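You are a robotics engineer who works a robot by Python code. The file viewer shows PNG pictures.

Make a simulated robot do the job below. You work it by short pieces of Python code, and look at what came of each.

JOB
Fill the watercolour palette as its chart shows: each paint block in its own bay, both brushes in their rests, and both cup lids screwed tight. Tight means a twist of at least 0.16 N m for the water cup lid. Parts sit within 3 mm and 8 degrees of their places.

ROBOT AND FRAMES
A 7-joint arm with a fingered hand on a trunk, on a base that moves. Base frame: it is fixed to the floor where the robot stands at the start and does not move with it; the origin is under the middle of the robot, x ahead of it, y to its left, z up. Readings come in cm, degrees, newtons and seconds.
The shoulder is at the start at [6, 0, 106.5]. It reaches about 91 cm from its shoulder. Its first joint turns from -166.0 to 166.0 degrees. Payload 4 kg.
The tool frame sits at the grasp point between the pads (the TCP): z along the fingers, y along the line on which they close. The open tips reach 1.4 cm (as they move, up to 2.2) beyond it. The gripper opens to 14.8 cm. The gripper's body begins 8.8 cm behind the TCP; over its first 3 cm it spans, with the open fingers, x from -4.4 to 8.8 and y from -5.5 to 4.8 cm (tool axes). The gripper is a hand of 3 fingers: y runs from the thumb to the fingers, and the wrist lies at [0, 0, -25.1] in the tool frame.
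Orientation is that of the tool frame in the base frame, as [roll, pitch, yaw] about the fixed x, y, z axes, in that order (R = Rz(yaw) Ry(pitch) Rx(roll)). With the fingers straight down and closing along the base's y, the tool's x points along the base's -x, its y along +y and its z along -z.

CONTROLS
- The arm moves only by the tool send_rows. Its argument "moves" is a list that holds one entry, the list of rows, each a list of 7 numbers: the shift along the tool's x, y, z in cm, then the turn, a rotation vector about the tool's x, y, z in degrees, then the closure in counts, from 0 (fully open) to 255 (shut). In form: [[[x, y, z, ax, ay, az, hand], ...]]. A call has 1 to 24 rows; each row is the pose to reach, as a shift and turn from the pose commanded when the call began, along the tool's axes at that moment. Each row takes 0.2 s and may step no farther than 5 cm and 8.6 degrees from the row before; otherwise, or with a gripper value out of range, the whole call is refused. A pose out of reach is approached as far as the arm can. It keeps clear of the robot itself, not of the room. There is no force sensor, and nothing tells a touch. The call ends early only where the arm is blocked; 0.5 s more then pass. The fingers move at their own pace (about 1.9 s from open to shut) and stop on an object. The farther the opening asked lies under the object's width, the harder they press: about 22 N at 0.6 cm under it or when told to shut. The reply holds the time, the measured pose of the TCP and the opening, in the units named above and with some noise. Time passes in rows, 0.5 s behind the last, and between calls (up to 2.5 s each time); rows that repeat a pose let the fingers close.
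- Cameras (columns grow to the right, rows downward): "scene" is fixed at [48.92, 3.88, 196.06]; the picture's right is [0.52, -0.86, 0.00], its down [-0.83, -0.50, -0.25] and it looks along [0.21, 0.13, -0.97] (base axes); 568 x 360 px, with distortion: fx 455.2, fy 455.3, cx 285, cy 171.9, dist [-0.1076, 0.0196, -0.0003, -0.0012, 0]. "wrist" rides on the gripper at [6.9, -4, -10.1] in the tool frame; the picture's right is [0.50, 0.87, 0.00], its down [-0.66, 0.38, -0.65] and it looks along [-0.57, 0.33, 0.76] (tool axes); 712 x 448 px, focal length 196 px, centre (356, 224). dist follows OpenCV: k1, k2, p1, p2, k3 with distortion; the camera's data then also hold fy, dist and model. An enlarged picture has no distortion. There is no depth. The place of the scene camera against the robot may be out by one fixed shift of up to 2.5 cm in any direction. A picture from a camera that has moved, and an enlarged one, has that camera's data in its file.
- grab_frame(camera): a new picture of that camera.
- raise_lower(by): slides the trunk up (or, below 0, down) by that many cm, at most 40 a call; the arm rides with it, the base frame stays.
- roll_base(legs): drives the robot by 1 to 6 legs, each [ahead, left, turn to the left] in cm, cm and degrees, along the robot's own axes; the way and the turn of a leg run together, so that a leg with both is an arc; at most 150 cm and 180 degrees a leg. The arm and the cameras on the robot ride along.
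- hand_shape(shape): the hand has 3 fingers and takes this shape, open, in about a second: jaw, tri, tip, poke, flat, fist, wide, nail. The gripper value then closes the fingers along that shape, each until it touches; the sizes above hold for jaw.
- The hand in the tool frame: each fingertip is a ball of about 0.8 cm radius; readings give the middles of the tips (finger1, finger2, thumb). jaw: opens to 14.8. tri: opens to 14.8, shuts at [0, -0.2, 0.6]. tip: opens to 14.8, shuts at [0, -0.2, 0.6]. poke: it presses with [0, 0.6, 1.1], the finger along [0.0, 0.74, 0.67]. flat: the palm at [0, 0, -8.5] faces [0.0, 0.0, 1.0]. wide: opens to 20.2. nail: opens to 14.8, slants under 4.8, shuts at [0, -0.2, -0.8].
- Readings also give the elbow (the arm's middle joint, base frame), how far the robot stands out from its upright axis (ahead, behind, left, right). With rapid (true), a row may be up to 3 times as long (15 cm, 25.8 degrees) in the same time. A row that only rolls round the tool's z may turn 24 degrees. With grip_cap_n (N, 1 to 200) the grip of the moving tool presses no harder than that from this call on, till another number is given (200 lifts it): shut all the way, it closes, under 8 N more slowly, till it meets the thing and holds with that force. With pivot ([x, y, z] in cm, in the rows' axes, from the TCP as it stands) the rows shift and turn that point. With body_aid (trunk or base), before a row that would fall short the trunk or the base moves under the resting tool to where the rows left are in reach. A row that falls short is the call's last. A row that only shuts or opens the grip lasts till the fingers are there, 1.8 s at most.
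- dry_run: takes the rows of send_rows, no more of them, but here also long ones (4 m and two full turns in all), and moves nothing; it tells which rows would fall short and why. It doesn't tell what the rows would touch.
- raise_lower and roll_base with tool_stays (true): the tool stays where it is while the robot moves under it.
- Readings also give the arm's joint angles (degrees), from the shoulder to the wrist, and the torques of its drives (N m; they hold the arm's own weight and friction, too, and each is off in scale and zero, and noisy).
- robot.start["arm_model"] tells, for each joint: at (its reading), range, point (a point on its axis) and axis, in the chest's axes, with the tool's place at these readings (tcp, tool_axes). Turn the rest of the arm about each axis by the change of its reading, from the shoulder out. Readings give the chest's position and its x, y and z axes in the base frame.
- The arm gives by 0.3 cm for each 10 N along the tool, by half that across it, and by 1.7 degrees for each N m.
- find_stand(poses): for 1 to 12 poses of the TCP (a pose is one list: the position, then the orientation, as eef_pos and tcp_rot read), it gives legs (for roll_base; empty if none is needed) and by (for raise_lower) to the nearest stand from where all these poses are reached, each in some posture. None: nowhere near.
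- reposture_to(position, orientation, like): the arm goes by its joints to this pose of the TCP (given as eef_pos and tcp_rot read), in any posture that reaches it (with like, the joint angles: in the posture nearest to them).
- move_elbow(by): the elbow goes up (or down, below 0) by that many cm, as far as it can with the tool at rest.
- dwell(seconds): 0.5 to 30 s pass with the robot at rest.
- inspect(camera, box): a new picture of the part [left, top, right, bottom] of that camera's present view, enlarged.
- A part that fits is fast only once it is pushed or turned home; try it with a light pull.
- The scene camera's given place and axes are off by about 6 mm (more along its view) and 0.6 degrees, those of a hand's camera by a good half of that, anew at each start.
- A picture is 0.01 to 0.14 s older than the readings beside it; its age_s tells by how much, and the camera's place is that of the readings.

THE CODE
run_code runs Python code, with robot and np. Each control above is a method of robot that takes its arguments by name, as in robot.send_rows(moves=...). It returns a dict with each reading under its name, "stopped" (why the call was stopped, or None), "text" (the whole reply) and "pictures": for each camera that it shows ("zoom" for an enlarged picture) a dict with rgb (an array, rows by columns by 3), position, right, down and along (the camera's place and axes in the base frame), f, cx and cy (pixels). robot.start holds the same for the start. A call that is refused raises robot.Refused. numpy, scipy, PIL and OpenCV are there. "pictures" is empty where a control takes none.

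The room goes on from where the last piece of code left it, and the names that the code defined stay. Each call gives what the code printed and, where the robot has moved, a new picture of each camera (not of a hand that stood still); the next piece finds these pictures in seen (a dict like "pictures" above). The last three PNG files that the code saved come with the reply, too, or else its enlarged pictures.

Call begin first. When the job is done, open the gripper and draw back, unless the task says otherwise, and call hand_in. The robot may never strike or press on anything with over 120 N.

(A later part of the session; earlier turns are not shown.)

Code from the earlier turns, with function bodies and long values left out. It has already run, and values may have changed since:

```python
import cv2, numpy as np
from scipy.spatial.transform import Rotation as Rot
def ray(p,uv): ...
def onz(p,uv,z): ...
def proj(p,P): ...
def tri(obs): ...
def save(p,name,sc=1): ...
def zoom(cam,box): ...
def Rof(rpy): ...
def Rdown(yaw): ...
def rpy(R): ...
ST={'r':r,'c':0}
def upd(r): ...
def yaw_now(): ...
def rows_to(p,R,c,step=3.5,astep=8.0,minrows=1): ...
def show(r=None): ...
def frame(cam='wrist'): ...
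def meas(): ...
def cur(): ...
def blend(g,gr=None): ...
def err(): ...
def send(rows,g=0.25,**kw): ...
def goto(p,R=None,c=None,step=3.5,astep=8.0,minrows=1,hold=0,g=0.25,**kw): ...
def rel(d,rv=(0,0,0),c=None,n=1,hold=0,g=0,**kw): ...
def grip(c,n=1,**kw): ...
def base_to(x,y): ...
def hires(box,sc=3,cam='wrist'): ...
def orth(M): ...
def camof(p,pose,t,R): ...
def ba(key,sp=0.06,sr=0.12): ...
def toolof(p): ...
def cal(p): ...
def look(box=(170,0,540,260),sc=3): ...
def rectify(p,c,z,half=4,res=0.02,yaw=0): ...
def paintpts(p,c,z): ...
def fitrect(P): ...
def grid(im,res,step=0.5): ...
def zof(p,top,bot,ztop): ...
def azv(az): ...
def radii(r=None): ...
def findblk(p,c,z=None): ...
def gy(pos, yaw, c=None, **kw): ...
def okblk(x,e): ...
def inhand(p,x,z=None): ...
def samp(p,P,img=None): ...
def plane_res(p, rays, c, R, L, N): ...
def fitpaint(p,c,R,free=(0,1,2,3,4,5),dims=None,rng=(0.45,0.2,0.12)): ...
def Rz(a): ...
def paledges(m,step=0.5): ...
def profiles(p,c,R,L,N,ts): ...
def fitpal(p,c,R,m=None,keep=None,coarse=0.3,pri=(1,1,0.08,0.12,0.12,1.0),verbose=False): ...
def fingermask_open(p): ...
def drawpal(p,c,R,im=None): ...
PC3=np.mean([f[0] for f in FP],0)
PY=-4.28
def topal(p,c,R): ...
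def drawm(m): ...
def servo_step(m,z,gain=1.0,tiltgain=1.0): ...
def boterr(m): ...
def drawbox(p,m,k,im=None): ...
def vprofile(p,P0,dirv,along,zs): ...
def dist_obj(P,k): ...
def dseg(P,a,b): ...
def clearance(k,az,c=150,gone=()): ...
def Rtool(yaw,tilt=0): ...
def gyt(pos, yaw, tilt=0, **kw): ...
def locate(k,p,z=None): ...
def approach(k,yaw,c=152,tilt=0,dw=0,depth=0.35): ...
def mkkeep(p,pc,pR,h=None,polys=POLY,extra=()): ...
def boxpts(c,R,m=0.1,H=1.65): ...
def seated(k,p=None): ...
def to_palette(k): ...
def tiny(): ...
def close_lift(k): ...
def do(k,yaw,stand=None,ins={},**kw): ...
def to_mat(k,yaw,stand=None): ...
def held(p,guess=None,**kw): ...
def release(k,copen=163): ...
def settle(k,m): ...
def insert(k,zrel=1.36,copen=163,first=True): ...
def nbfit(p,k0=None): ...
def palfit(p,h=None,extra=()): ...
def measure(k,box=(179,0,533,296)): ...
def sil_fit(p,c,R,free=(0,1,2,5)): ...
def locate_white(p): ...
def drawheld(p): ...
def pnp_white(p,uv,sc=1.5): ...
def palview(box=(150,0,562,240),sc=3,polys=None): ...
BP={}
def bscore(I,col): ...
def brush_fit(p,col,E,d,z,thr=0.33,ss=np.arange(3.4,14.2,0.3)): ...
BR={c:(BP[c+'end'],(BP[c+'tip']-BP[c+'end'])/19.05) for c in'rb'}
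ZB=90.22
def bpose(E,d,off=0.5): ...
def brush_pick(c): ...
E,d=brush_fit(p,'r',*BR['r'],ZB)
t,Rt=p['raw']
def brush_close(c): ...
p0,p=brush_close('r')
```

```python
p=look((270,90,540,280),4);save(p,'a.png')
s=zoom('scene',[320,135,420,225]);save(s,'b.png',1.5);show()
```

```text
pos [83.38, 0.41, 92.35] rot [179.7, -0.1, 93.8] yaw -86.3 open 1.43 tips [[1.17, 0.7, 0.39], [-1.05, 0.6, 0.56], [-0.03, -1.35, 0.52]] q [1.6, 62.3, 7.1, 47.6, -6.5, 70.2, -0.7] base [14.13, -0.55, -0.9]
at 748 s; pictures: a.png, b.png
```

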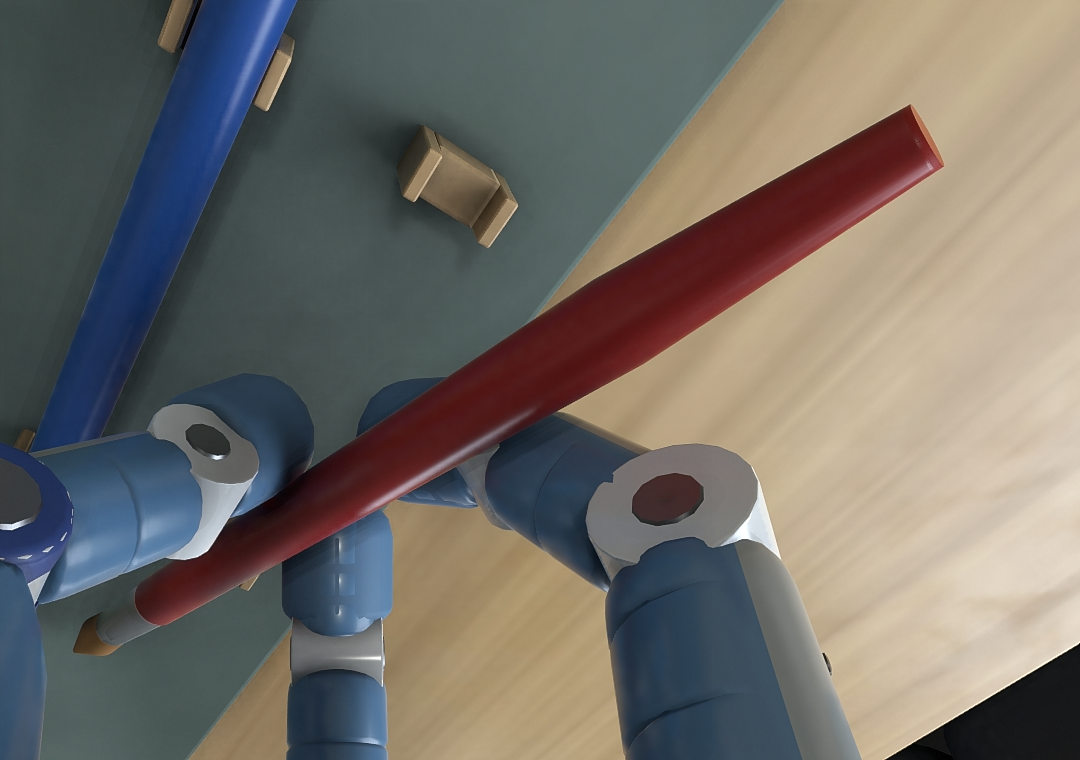

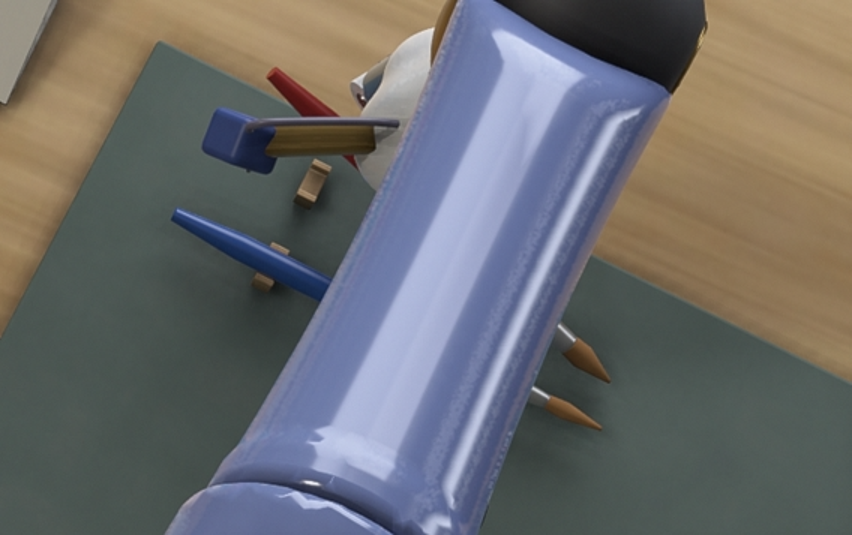

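```python
f15=lambda uv:((np.array(uv)+0.5)/1.5)
o1=BP['bend']-onz(s,f15((176,215)),90.2)[0];o2=BP['btip']-onz(s,f15((602,429)),90.2)[0];print(o1,o2)
s2=dict(s);s2['position']=s['position']+(o1+o2)/2
Ee,e1=tri([(p,(927,135)),(s2,f15((272,75)))]);Et,e2=tri([(p,(74,652)),(s2,f15((610,382)))]);print(Ee,e1,Et,e2,np.linalg.norm(Ee-Et))
t,Rt=p['raw'];print(Rt.T@(Ee-t),Rt.T@(Et-t));d=(Et-Ee)/np.linalg.norm(Et-Ee)
for i,f in enumerate(ST['r']['fingertips']):
    F=t+Rt@np.array(f);sF=(F-Ee)@d;print(i,F,'s',sF,'axis-ball',Ee+sF*d-F)
for k in('rsRf','rsRn'):
    sF=(BP[k]-Ee)@d;print(k,sF,Ee+sF*d-BP[k])
```

```text
[ 0.633 -0.132 -0.001] [ 0.77  -0.196  0.013]
[84.07   8.333 95.299] [0.04103787394321465, 0.04103787394320726] [81.826 -9.508 89.305] [0.00029142906671521897, 0.00029142906668315585] 18.954659975721107
[ 7.976  1.205 -2.87 ] [-9.681 -2.263  3.087]
0 [84.04   1.513 92.029] s 7.457266532136189 axis-ball [-0.852 -0.199  0.912]
1 [84.09  -0.708 91.856] s 9.596984866998438 axis-ball [-1.156  0.008  0.408]
2 [82.075  0.178 91.887] s 8.991032429404921 axis-ball [ 0.93  -0.308  0.569]
rsRf 13.2860910706215 [-1.499 -0.117  0.909]
rsRn 13.542632497382304 [-0.072 -0.249  0.768]
at 748 s; pictures: none, as the robot has not moved
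```

```python
ST['bT']=(Rt.T@(Ee-t),Rt.T@d)
def drawbrush(p):
    t,Rt=p['raw'];im=p['rgb'].copy()
    for s_ in(0,4.6,14.48,19.05):
        uv=proj(p,t+Rt@(ST['bT'][0]+s_*ST['bT'][1]))[0];cv2.circle(im,(int(uv[0]*8),int(uv[1]*8)),24,(0,255,0),-1,cv2.LINE_AA,3)
    return im
def brush_move(p,Mdes,ddes,frac=1.0,n=None):
    t,Rt=p['raw'];Mc=t+Rt@(ST['bT'][0]+9*ST['bT'][1]);dc=Rt@ST['bT'][1]
    ax=np.cross(dc,ddes);rv=ax/max(np.linalg.norm(ax),1e-9)*np.degrees(np.arcsin(min(1,np.linalg.norm(ax))))*frac
    dR=Rot.from_rotvec(rv,degrees=True).as_matrix();dd=(Mdes-Mc)*frac+(dR-np.eye(3))@(t-Mc)
    return rel(dd,rv,n=n or max(2,int(np.ceil(np.linalg.norm(rv)/2.5)),int(np.ceil(np.linalg.norm(dd)/0.6))),hold=1)
dS=BR['r'][1];MS=BR['r'][0]+9*dS
brush_move(p,MS+[0,0,2.3],dS,0.5)
p=look((270,90,540,280),4);save(drawbrush(p),'a.png');print(ST['r']['fingertips'])
```

```text
[[1.02, 0.65, 0.41], [-1.05, 0.55, 0.53], [0.02, -1.21, 0.52]]
at 749 s; pictures: scene, wrist, a.png
```

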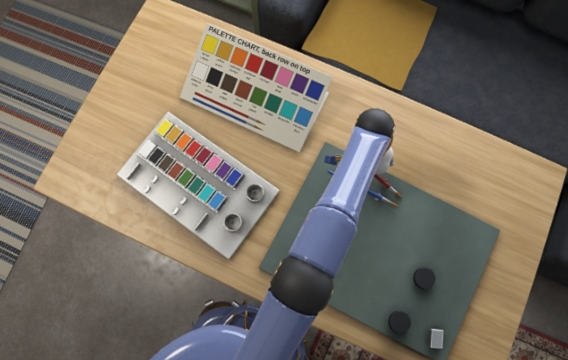

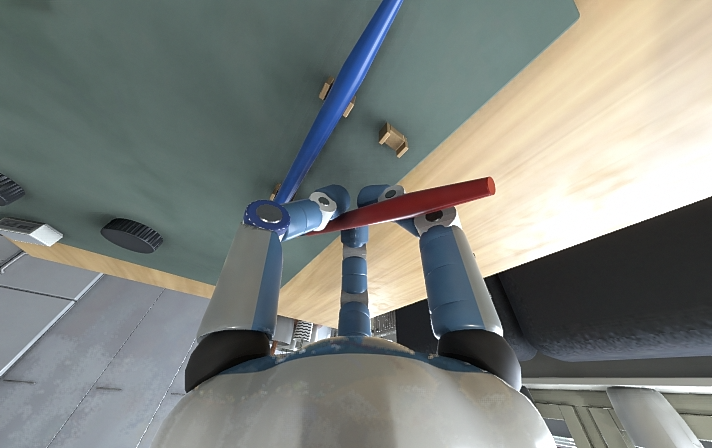

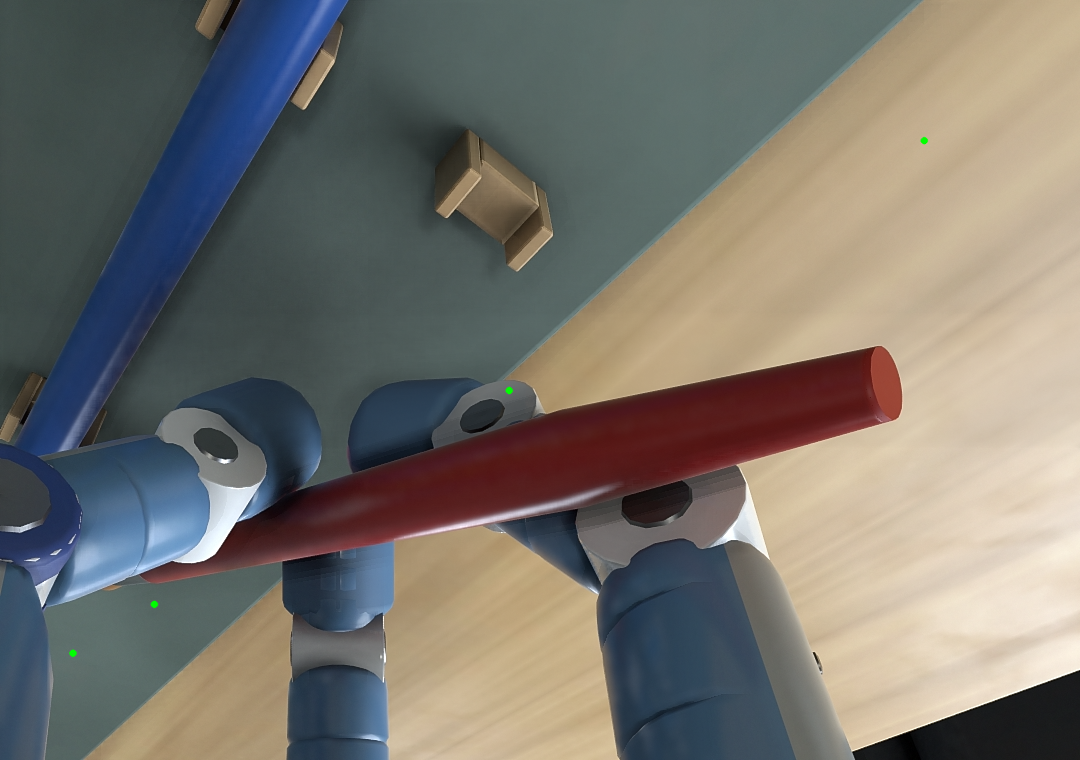

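```python
goto(np.array([83.4,0.35,92.3])+(cur()[0]-p['raw'][0]),Rdown(-86.3),step=0.4,astep=2,hold=2,g=0)
p=look((270,90,540,280),4);save(p,'a.png')
s=zoom('scene',[320,135,420,225]);save(s,'b.png',1.5);show()
```

```text
pos [83.44, 0.55, 92.3] rot [179.9, -0.2, 94.0] yaw -86.3 open 1.49 tips [[1.19, 0.68, 0.43], [-1.18, 0.68, 0.45], [0.01, -1.43, 0.46]] q [1.5, 62.7, 7.1, 47.3, -6.4, 70.2, -0.7] base [14.13, -0.55, -0.9]
at 751 s; pictures: scene, wrist, a.png, b.png
```

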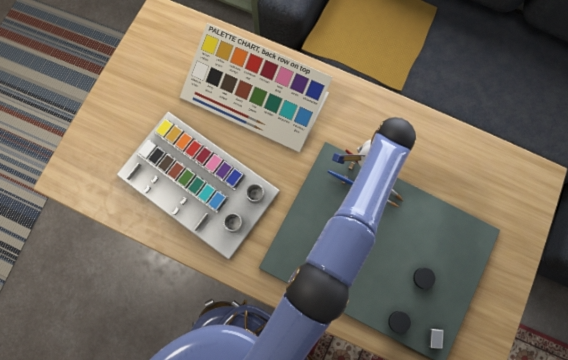

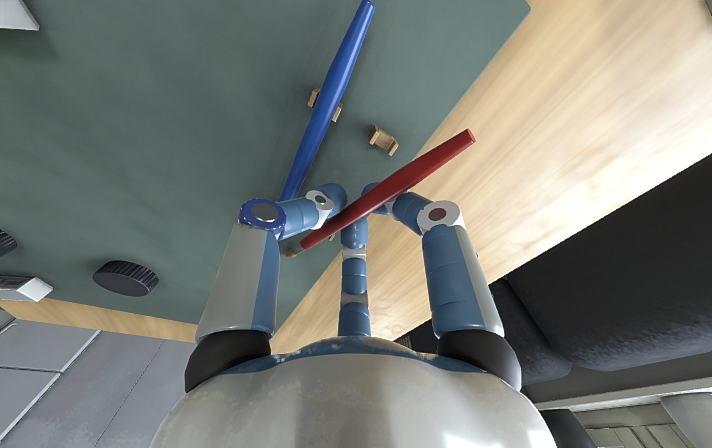

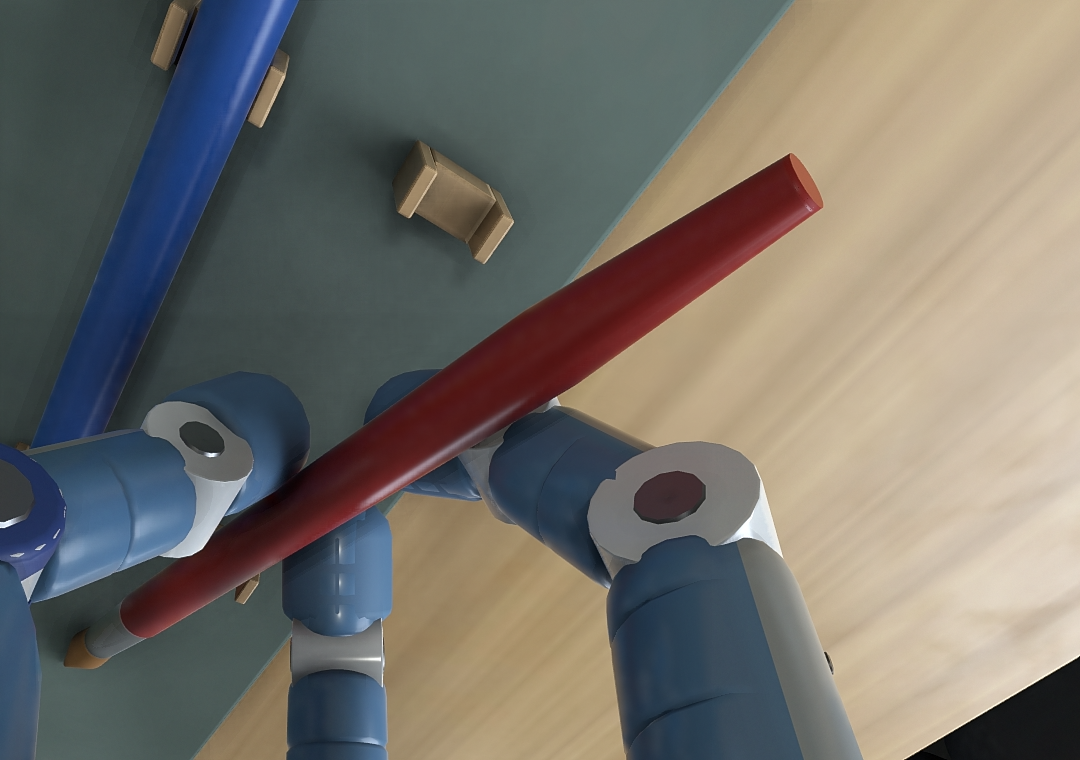

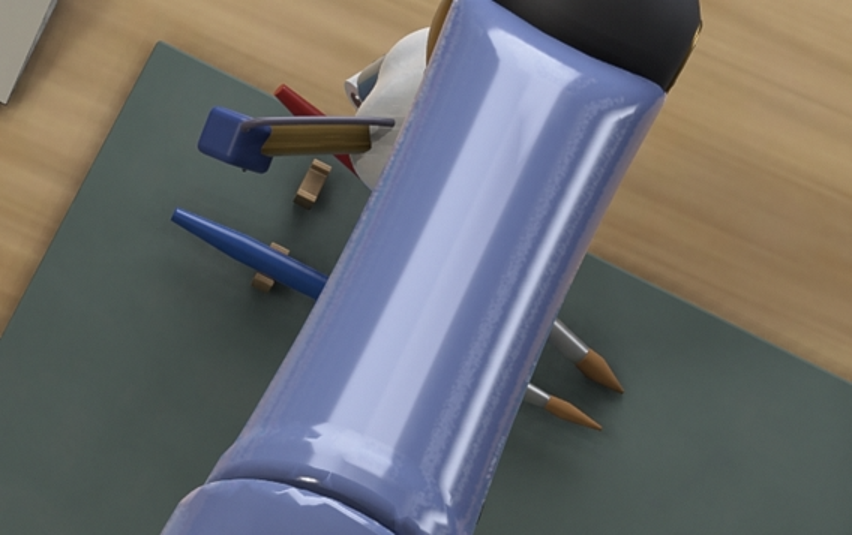

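```python
def redpose(p,uvE,uvT,sE,sT):
    Ee,e1=tri([(p,uvE),(s2,f15(sE))]);Et,e2=tri([(p,uvT),(s2,f15(sT))]);print(Ee,np.round(e1,2),Et,np.round(e2,2),np.linalg.norm(Ee-Et))
    t,Rt=p['raw'];d=(Et-Ee)/np.linalg.norm(Et-Ee)
    for i,f in enumerate(ST['r']['fingertips']):
        F=t+Rt@np.array(f);sF=(F-Ee)@d;print(i,F,'s %.1f'%sF,'axis-ball',Ee+sF*d-F)
    for k in('L','R'):
        C=(BP['rs'+k+'f']+BP['rs'+k+'n'])/2;sF=(C-Ee)@d;print(k,'s %.1f'%sF,'axis-slot',Ee+sF*d-C)
    return Ee,d
Ee,d=redpose(p,(806,180),(64,665),(280,91),(623,392))
print(onz(p,(407,212),90.22),onz(p,(485,258),90.22),onz(p,(243,596),90.22),BP['rsLn'],BP['rsLf'],BP['rsRf'])
```

```text
[84.062  7.756 94.142] [0.01 0.01] [ 81.779 -10.186  88.973] [0.05 0.05] 18.810755212600935
0 [83.938  1.661 91.784] s 6.5 axis-ball [-0.662 -0.082  0.578]
1 [84.095 -0.704 91.758] s 8.7 axis-ball [-1.092  0.143 -0.013]
2 [81.911  0.343 91.748] s 8.0 axis-ball [ 1.182 -0.208  0.199]
L s 4.2 axis-slot [ 0.856 -0.903  2.755]
R s 12.5 axis-slot [-0.721 -0.05   0.491]
[[81.94   4.394 90.22 ]] [[83.383  4.509 90.22 ]] [[83.874 -4.174 90.22 ]] [81.981  4.586 90.243] [83.408  4.7   90.217] [83.996 -4.055 90.188]
at 751 s; pictures: none, as the robot has not moved
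```

```python
rel((0,0,0.3),n=2);rel((1.2,0,0),n=6);rel((0,0,-0.8),n=4,hold=2)
p=look((250,90,540,280),4);save(p,'a.png')
s=zoom('scene',[320,135,420,225]);save(s,'b.png',1.5);show()
```

```text
pos [84.48, 0.49, 91.82] rot [179.9, -0.1, 94.0] yaw -86.3 open 1.49 tips [[1.19, 0.68, 0.43], [-1.18, 0.68, 0.45], [0.01, -1.43, 0.46]] q [1.0, 66.4, 7.0, 40.6, -6.4, 73.2, -1.0] base [14.13, -0.55, -0.9]
at 755 s; pictures: scene, wrist, a.png, b.png
```

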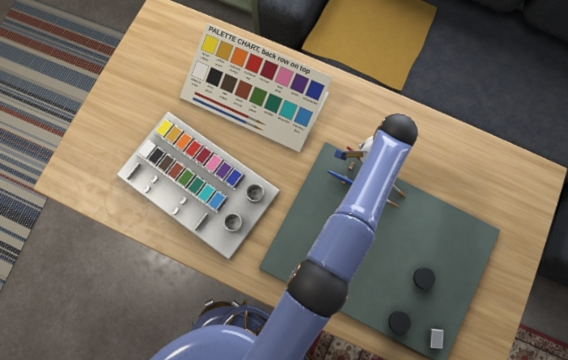

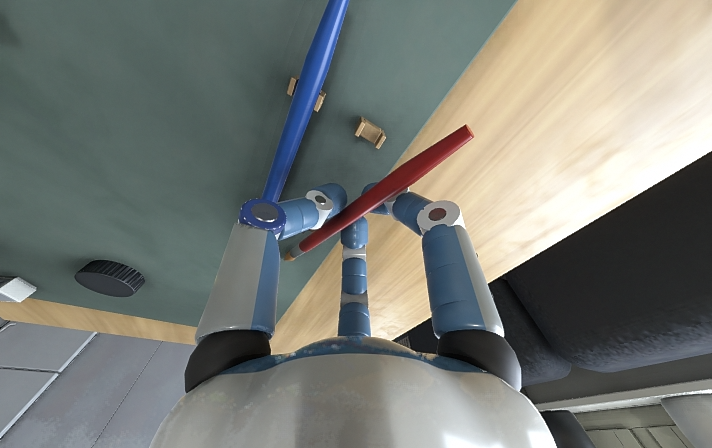

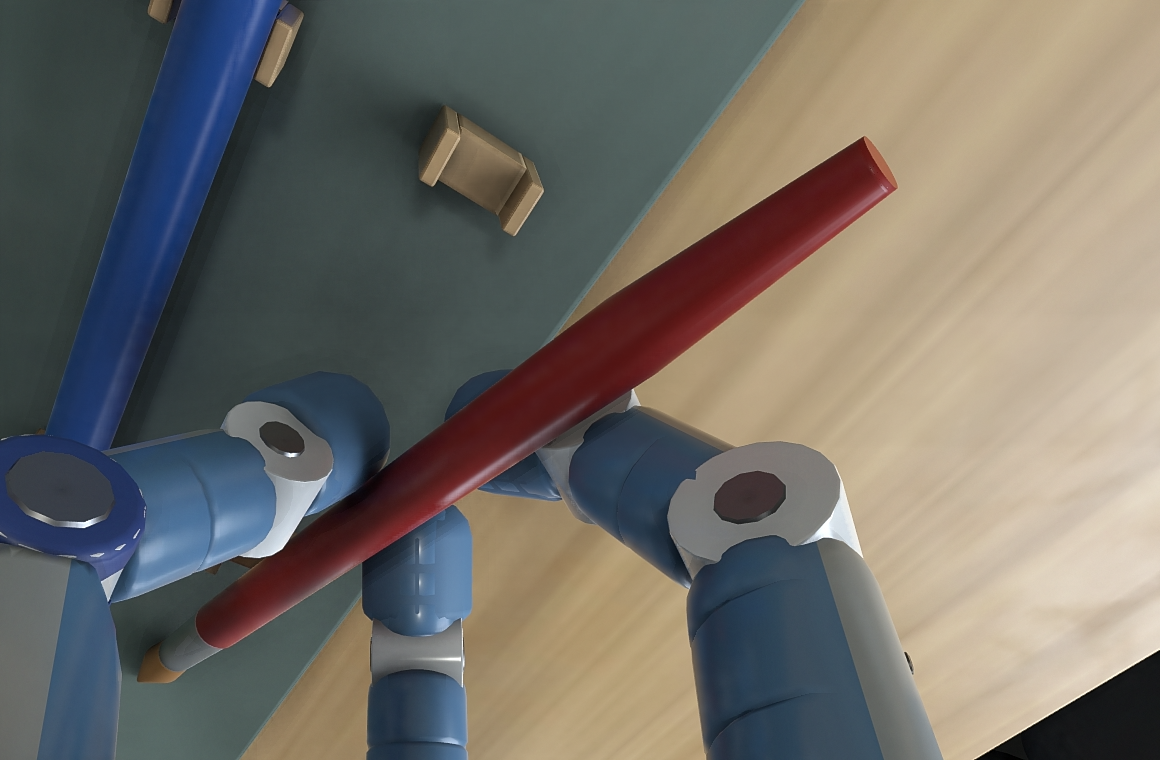

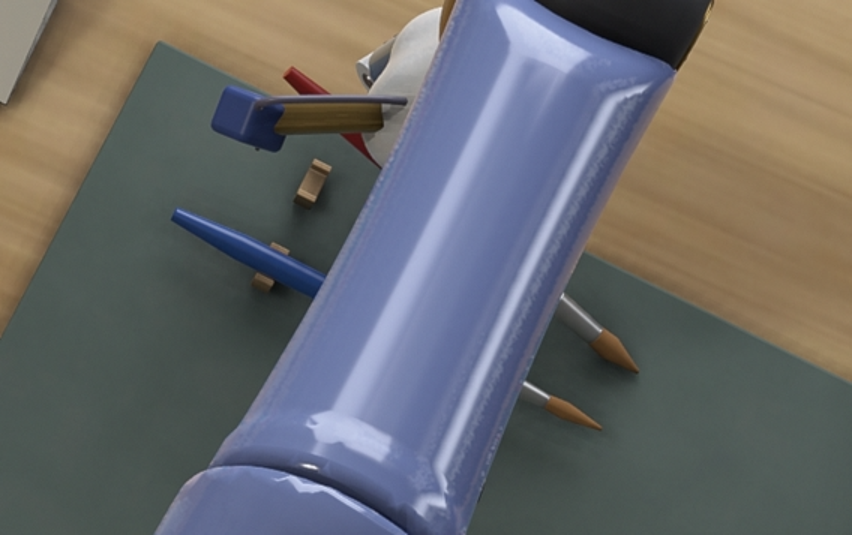

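```python
Ee,d=redpose(p,(879,163),(138,681),(289,74),(638,372))
```

```text
[84.983  7.922 93.756] [0.12 0.12] [ 82.979 -10.375  88.659] [0. 0.] 19.09900292282881
0 [85.121  1.891 91.271] s 6.4 axis-ball [-0.813 -0.126  0.771]
1 [85.281 -0.473 91.244] s 8.7 axis-ball [-1.209  0.078  0.196]
2 [83.095  0.572 91.233] s 7.9 axis-ball [ 1.057 -0.23   0.411]
L s 4.3 axis-slot [ 1.835 -0.862  2.373]
R s 12.7 axis-slot [ 0.388 -0.088  0.162]
at 755 s; pictures: none, as the robot has not moved
```

```python
rel((-0.5,0,-0.25),n=4);rel((-0.6,0,-0.55),n=6,hold=2)
p=look((250,40,540,280),4);save(p,'a.png',0.8)
s=zoom('scene',[320,135,420,225]);save(s,'b.png',1.5);show()
```

```text
pos [83.28, 0.46, 90.84] rot [179.9, -0.1, 94.0] yaw -86.3 open 1.33 tips [[1.02, 0.59, 0.51], [-1.08, 0.65, 0.47], [0.01, -1.43, 0.46]] q [1.5, 63.5, 6.9, 48.0, -6.4, 68.7, -0.7] base [14.13, -0.55, -0.9]
at 758 s; pictures: scene, wrist, a.png, b.png
```

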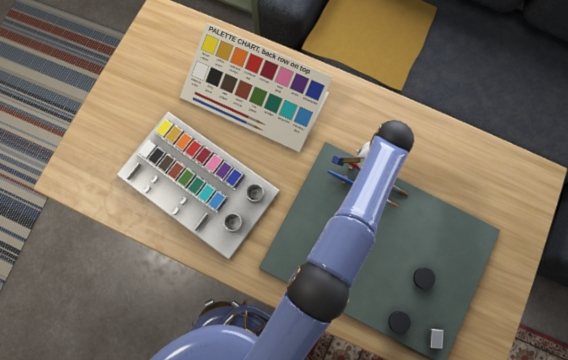

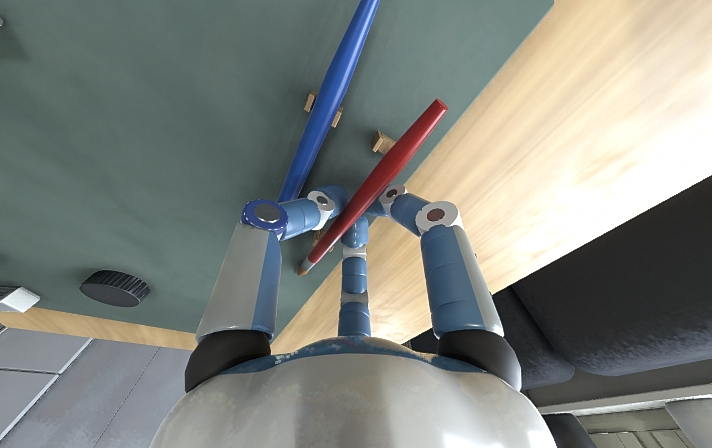

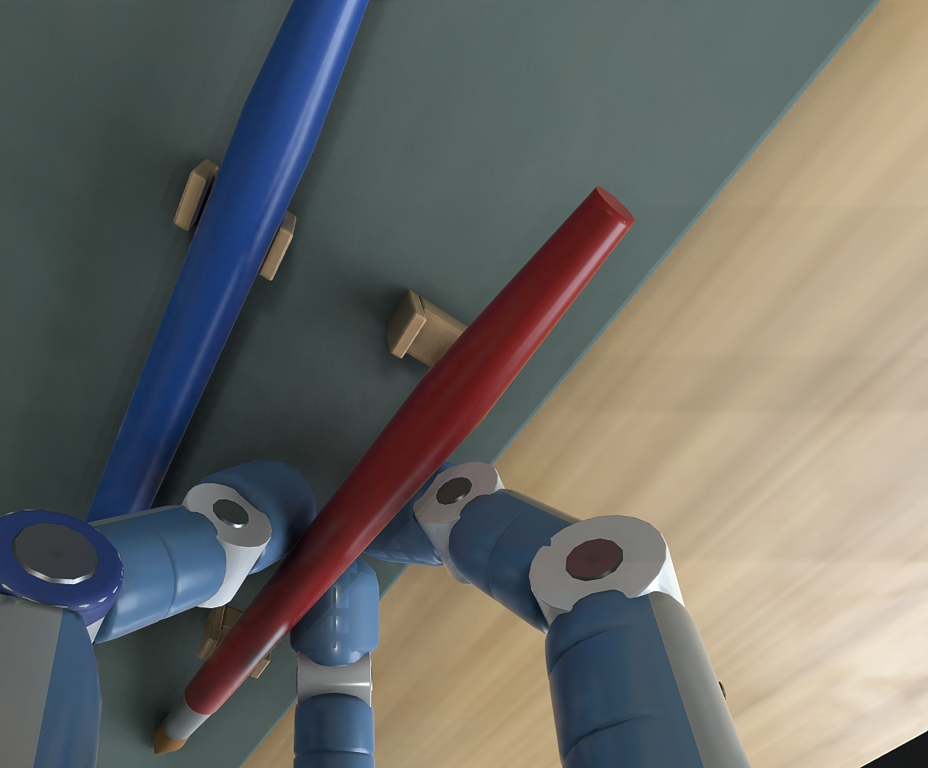

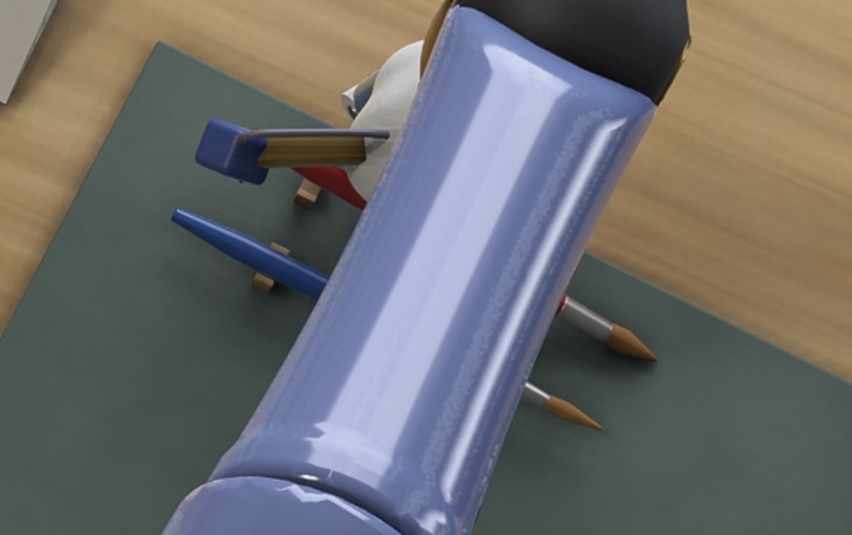

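```python
J,e=tri([(p,(196/0.8,702/0.8)),(s2,f15((564,305)))]);r_=ray(p,(615/0.8,205/0.8))[0]
ts=np.linspace(5,15,1001);X=p['position']+ts[:,None]*r_;Ee=X[np.argmin(abs(np.linalg.norm(X-J,axis=1)-14.48)+10*(X[:,2]<90)+10*(X[:,2]>95))];d=(J-Ee)/14.48;print(J,e,Ee)
for k in('L','R'):
    C=(BP['rs'+k+'f']+BP['rs'+k+'n'])/2;sF=(C-Ee)@d;print(k,'s %.1f'%sF,'axis-slot',Ee+sF*d-C)
rel((0.05,0,-0.4),n=3,hold=1)
for c in (221,214,207,200): grip(c,3)
p=look((238,0,594,260),3);save(p,'a.png',0.8);brush_fit(p,'r',*BR['r'],ZB);show()
```

```text
[83.447 -6.388 89.774] [0.09757145433747727, 0.09757145433744428] [82.766  7.959 91.609]
L s 3.5 axis-slot [ 0.234 -0.109  0.94 ]
R s 12.2 axis-slot [ 0.071  0.022 -0.15 ]
  brush r end [82.15 10.26 90.22] dir -85.98 n19 s3.7-12.7 w1.00 endshift -1.16
pos [83.41, 0.48, 90.66] rot [179.9, -0.1, 94.0] yaw -86.3 open 3.3 tips [[2.08, 1.21, 0.65], [-2.16, 1.18, 0.56], [-0.04, -2.45, 0.63]] q [1.5, 63.9, 6.9, 47.8, -6.4, 68.5, -0.7] base [14.13, -0.55, -0.9]
at 763 s; pictures: scene, wrist, a.png
```

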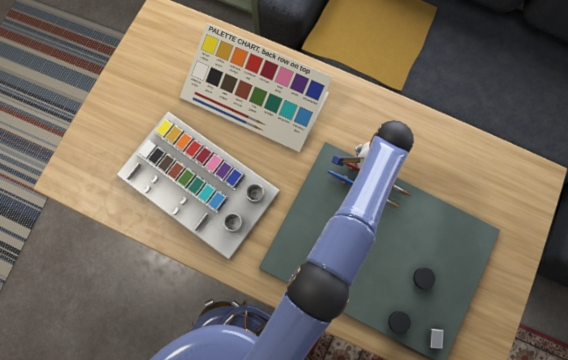

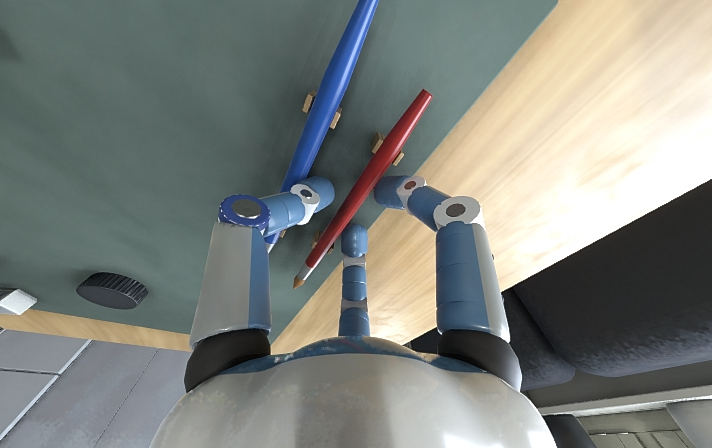

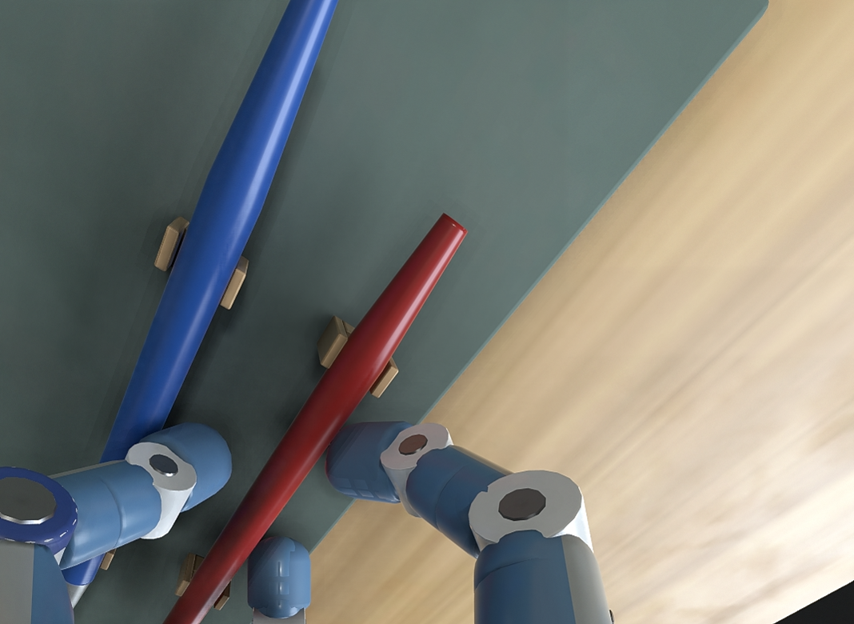

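```python
BR['r']=(BR['r'][0]+1.3*BR['r'][1],BR['r'][1])
def brush_align(c,sg=9.3,zt=0.62):
    for i in range(3):
        p=look((238,0,594,260),3);E,d=brush_fit(p,c,*BR[c],ZB);assert np.linalg.norm(E-BR[c][0])<0.8;BR[c]=(E,d)
        t,Rt=p['raw'];o=Rt.T@(E+sg*d-t)-[0,-0.45,zt];print('   off',o)
        if abs(o[1:]).max()<0.08 and abs(o[0])<0.2: break
        rel(Rt@o*(1 if i==0 else 0.7),n=2,hold=1)
def brush_close(c):
    grip(214,2,grip_cap_n=10);grip(230,4);print(ST['r']['fingertips'])
    p0=look((238,0,594,260),3);E,d=brush_fit(p0,c,*BR[c],ZB);t,Rt=p0['raw'];print('  in tool: end',Rt.T@(E-t),'dir',Rt.T@d)
    ST['bT']=(Rt.T@(E-t),Rt.T@d)
    if abs(ST['bT'][1][1])>0.03: save(p0,'a.png');raise RuntimeError('brush moved')
    rel((0,0,1.5),n=4,hold=3);p=look((238,0,594,260),3);print(ST['r']['fingertips']);t,Rt=p['raw']
    E=t+Rt@ST['bT'][0];E,d=brush_fit(p,c,E,Rt@ST['bT'][1],E[2]);print('  in tool: end',Rt.T@(E-t),'dir',Rt.T@d)
    return p0,p
brush_align('r');p0,p=brush_close('r');save(drawbrush(look((270,20,500,300),3)),'a.png')
```

```text
brush r end [82.32  7.88 90.22] dir -86.06 n16 s3.4-10.3 w0.99 endshift -0.07
   off [-1.728 -0.082 -0.266]
  brush r end [82.43  7.95 90.22] dir -85.83 n25 s3.7-11.5 w1.01 endshift -0.06
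   off [-0.039  0.016  0.044]
[[0.66, 0.62, 0.36], [-0.7, 0.7, 0.35], [0.02, -1.53, 0.52]]
  brush r end [82.46  7.98 90.22] dir -86.42 n14 s3.7-7.6 w1.00 endshift -0.03
  in tool: end [ 9.243 -0.463  0.707] dir [-1.    -0.005 -0.003]
[[1.22, 0.73, 0.63], [-1.27, 0.84, 0.59], [0.0, -1.54, 0.67]]
  brush r end [82.04  7.63 91.52] dir -86.33 n16 s3.4-10.9 w0.90 endshift 0.35
  in tool: end [ 8.893 -0.842  0.704] dir [-1.    -0.004 -0.005]
at 768 s; pictures: scene, wrist, a.png
```

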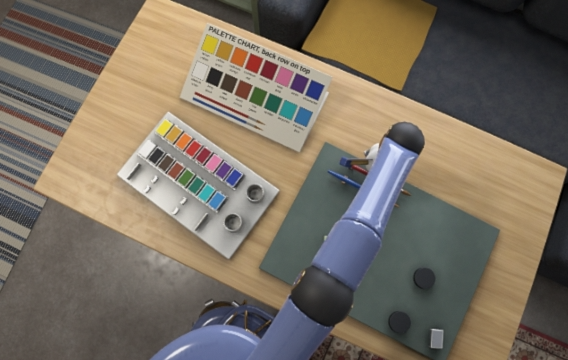

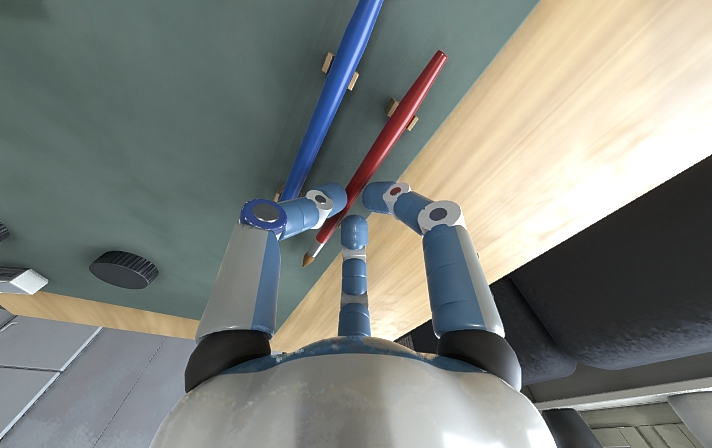

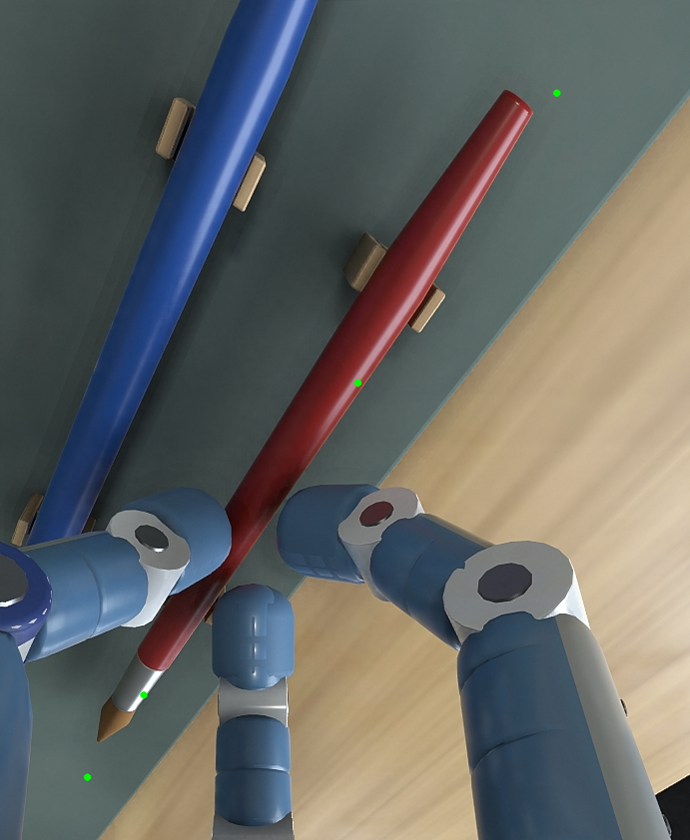

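```python
grip(200,3);rel((0,0,-1.5),n=3,hold=1)
brush_align('r',zt=0.58)
def brush_close(c,cap=6):
    grip(214,2,grip_cap_n=cap);grip(255,6);print(ST['r']['fingertips'],ST['r']['opening'])
    upd(robot.dwell(seconds=1));print(ST['r']['fingertips'],ST['r']['opening'])
    p0=look((238,0,594,260),3);E,d=brush_fit(p0,c,*BR[c],ZB);t,Rt=p0['raw'];print('  in tool: end',Rt.T@(E-t),'dir',Rt.T@d)
    ST['bT']=(Rt.T@(E-t),Rt.T@d)
    if abs(ST['bT'][1][1])>0.03: save(p0,'a.png');raise RuntimeError('brush moved')
    rel((0,0,1.2),n=4,hold=3);p=look((238,0,594,260),3);print(ST['r']['fingertips']);t,Rt=p['raw']
    E=t+Rt@ST['bT'][0];E,d=brush_fit(p,c,E,Rt@ST['bT'][1],E[2]);print('  in tool: end',Rt.T@(E-t),'dir',Rt.T@d)
    return p0,p
p0,p=brush_close('r');save(drawbrush(look((270,20,500,300),3)),'a.png')
```

```text
brush r end [82.39  7.83 90.22] dir -85.80 n24 s3.7-11.8 w1.01 endshift 0.11
   off [-0.183 -0.032  0.004]
[[0.92, 0.63, 0.36], [-0.38, 0.63, 0.45], [0.02, -1.63, 0.56]] 1.09
[[0.92, 0.63, 0.36], [-0.46, 0.58, 0.53], [0.02, -1.63, 0.56]] 1.09
  brush r end [82.49  7.9  90.22] dir -86.61 n15 s3.4-7.6 w1.01 endshift -0.06
  in tool: end [ 9.17  -0.499  0.627] dir [-1.    -0.007 -0.003]
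[[1.03, 0.49, 0.37], [-0.46, 0.46, 0.5], [0.02, -1.63, 0.56]]
  brush r end [82.33  7.82 91.29] dir -86.07 n14 s3.4-7.3 w1.00 endshift -0.02
  in tool: end [ 9.191 -0.659  0.627] dir [-1.     0.003 -0.004]
at 775 s; pictures: scene, wrist, a.png
```

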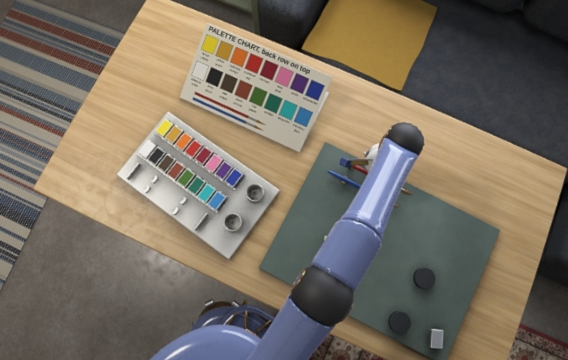

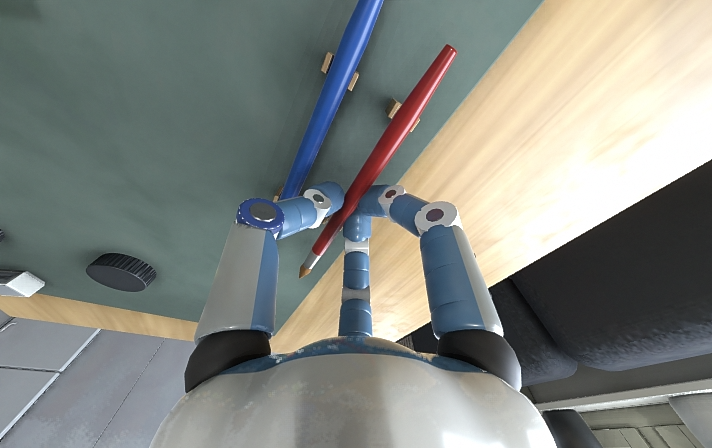

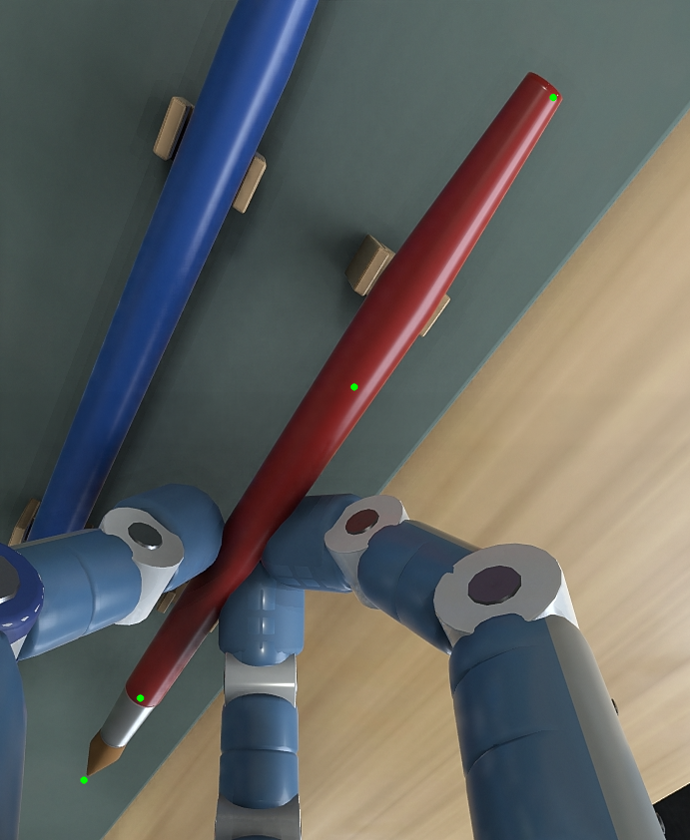

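```python
def brush_inhand(c,p=None):
    p=p or look((238,0,594,260),3);t,Rt=p['raw'];E=t+Rt@ST['bT'][0];E,d=brush_fit(p,c,E,Rt@ST['bT'][1],E[2])
    ST['bT']=(Rt.T@(E-t),Rt.T@d);print('  in tool: end',ST['bT'][0],'dir',ST['bT'][1],ST['r']['fingertips']);return p
upd(robot.dwell(seconds=3));brush_inhand('r')
REST={'r':-7.99,'b':-10.9};BEND=9.17
def brush_carry(c):
    rel((0,0,6),n=6);gyt((64,2,98.5),PY-90,0,step=2);base_to(7,24)
    W=PC3+Rz(PY)@[REST[c],BEND,0.8];T=W-Rdown(PY-90)@ST['bT'][0]
    gyt([T[0],T[1],98.5],PY-90,0,step=2);gyt(T+[0,0,2.6],PY-90,0,step=1.2,hold=2)
brush_carry('r')
POLYB=[[(345,178),(345,215),(275,245),(275,340),(190,360),(225,220),(240,192),(310,178)],[(360,178),(360,220),(420,240),(430,340),(510,360),(470,215),(455,198),(400,178)],[(336,210),(374,210),(374,345),(336,345)],[(140,448),(185,360),(300,330),(410,330),(525,360),(570,448)],[(440,35),(465,50),(312,290),(290,275)]]
p=palview((238,0,620,300),3,POLYB);brush_inhand('r',p)
def drawrests(p,im,c):
    pc,pR=p['pal']
    for b in(-4.2,4.55):
        for da in(-0.71,0.71):
            uv=proj(p,pc+pR@[REST[c]+da,b,0.95])[0];cv2.circle(im,(int(uv[0]*8),int(uv[1]*8)),20,(255,0,255),-1,cv2.LINE_AA,3)
    for a,b in[(-7.15,9.9),(-11.75,9.9),(-7.15,-10.7),(-11.75,-10.7)]:
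        uv=proj(p,pc+pR@[a,b,1.25])[0];cv2.circle(im,(int(uv[0]*8),int(uv[1]*8)),20,(255,0,255),-1,cv2.LINE_AA,3)
    return im
save(drawrests(p,drawbrush(p),'r'),'a.png')
```

```text
brush r end [82.33  7.82 91.3 ] dir -86.07 n14 s3.4-7.3 w1.00 endshift -0.02
  in tool: end [ 9.191 -0.658  0.627] dir [-1.     0.003 -0.004] [[1.03, 0.49, 0.37], [-0.46, 0.46, 0.5], [0.02, -1.63, 0.56]]
nb 2 [ 0.01 -0.11  0.01] [-0.09  0.11 -0.26] 73 0.013 -4.22
  brush r end [55.04 48.12 93.28] dir -93.66 n14 s3.4-7.3 w0.99 endshift -0.01
  in tool: end [ 9.203 -0.693  0.627] dir [-1.     0.011  0.002] [[1.03, 0.49, 0.37], [-0.46, 0.46, 0.5], [0.02, -1.63, 0.56]]
at 788 s; pictures: scene, wrist, a.png
```

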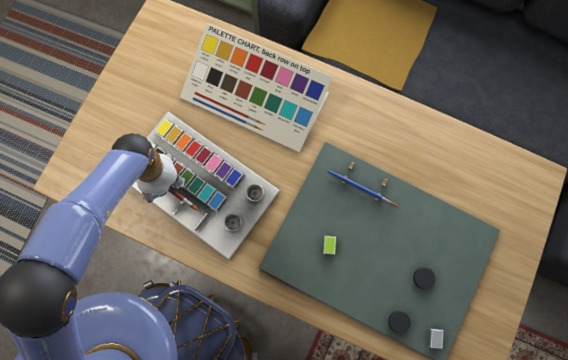

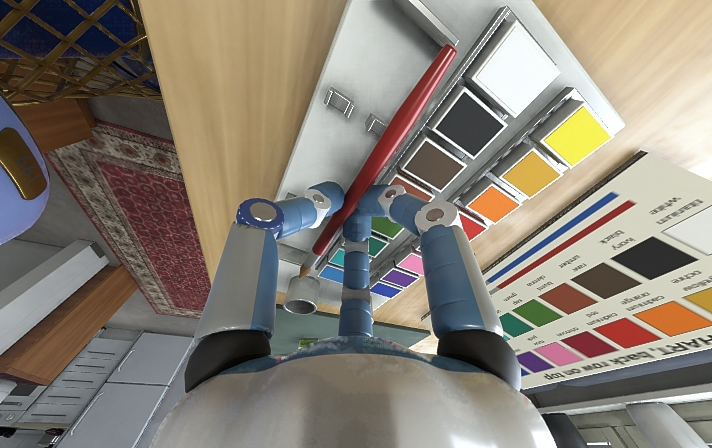

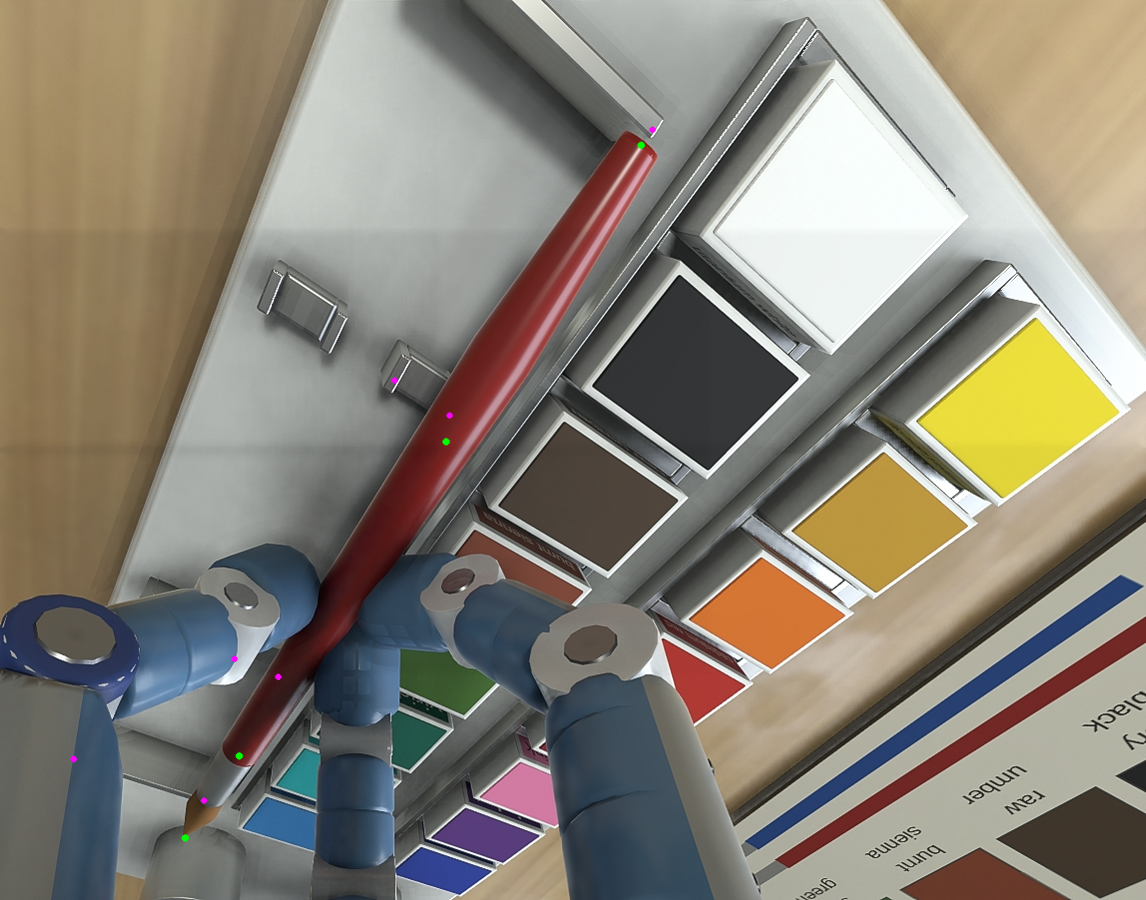

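```python
def brush_err(c):
    p=palview((238,0,620,300),3,POLYB);brush_inhand(c,p);pc,pR=p['pal'];t,Rt=p['raw']
    E=pR.T@(t+Rt@ST['bT'][0]-pc);d=pR.T@Rt@ST['bT'][1]
    print('  local end',np.round(E,2),'at left rest',np.round(E+4.6*d,2),'at right rest',np.round(E+13.4*d,2));return p,E,d
def brush_servo(c,z):
    p,E,d=brush_err(c);pc,pR=p['pal']
    brush_move(p,pc+pR@[REST[c],BEND-9,z],pR@[0,-1,0.])
brush_servo('r',1.9);brush_servo('r',1.65);p,E,d=brush_err('r');save(drawrests(p,drawbrush(p),'r')[:,:900],'a.png')
```

```text
nb 2 [ 0.01 -0.11  0.01] [-0.09  0.11 -0.26] 72 0.013 -4.23
  brush r end [55.04 48.11 93.28] dir -93.66 n15 s3.4-7.6 w0.99 endshift 0.01
  in tool: end [ 9.195 -0.692  0.627] dir [-1.     0.011  0.002] [[1.03, 0.49, 0.37], [-0.46, 0.46, 0.5], [0.02, -1.63, 0.56]]
  local end [-7.87  9.23  3.49] at left rest [-7.82  4.63  3.49] at right rest [-7.73 -4.17  3.49]
nb 3 [ 0.05 -0.05  0.  ] [-0.07  0.14 -0.21] 63 0.016 -4.14
  brush r end [55.   47.99 91.72] dir -94.20 n14 s3.4-7.3 w0.99 endshift -0.01
  in tool: end [ 9.207 -0.681  0.627] dir [-1.     0.009  0.002] [[1.03, 0.49, 0.37], [-0.46, 0.46, 0.5], [0.02, -1.63, 0.56]]
  local end [-7.89  9.09  1.87] at left rest [-7.9   4.49  1.87] at right rest [-7.91 -4.31  1.87]
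nb 2 [ 0.03 -0.1   0.  ] [-0.13  0.19 -0.17] 72 0.013 -4.27
  brush r end [54.85 48.21 91.56] dir -94.29 n15 s3.4-7.6 w0.99 endshift -0.00
  in tool: end [ 9.209 -0.681  0.627] dir [-1.     0.009  0.002] [[1.03, 0.49, 0.37], [-0.46, 0.46, 0.5], [0.02, -1.63, 0.56]]
  local end [-8.02  9.23  1.67] at left rest [-8.03  4.63  1.67] at right rest [-8.03 -4.17  1.67]
at 790 s; pictures: scene, wrist, a.png
```

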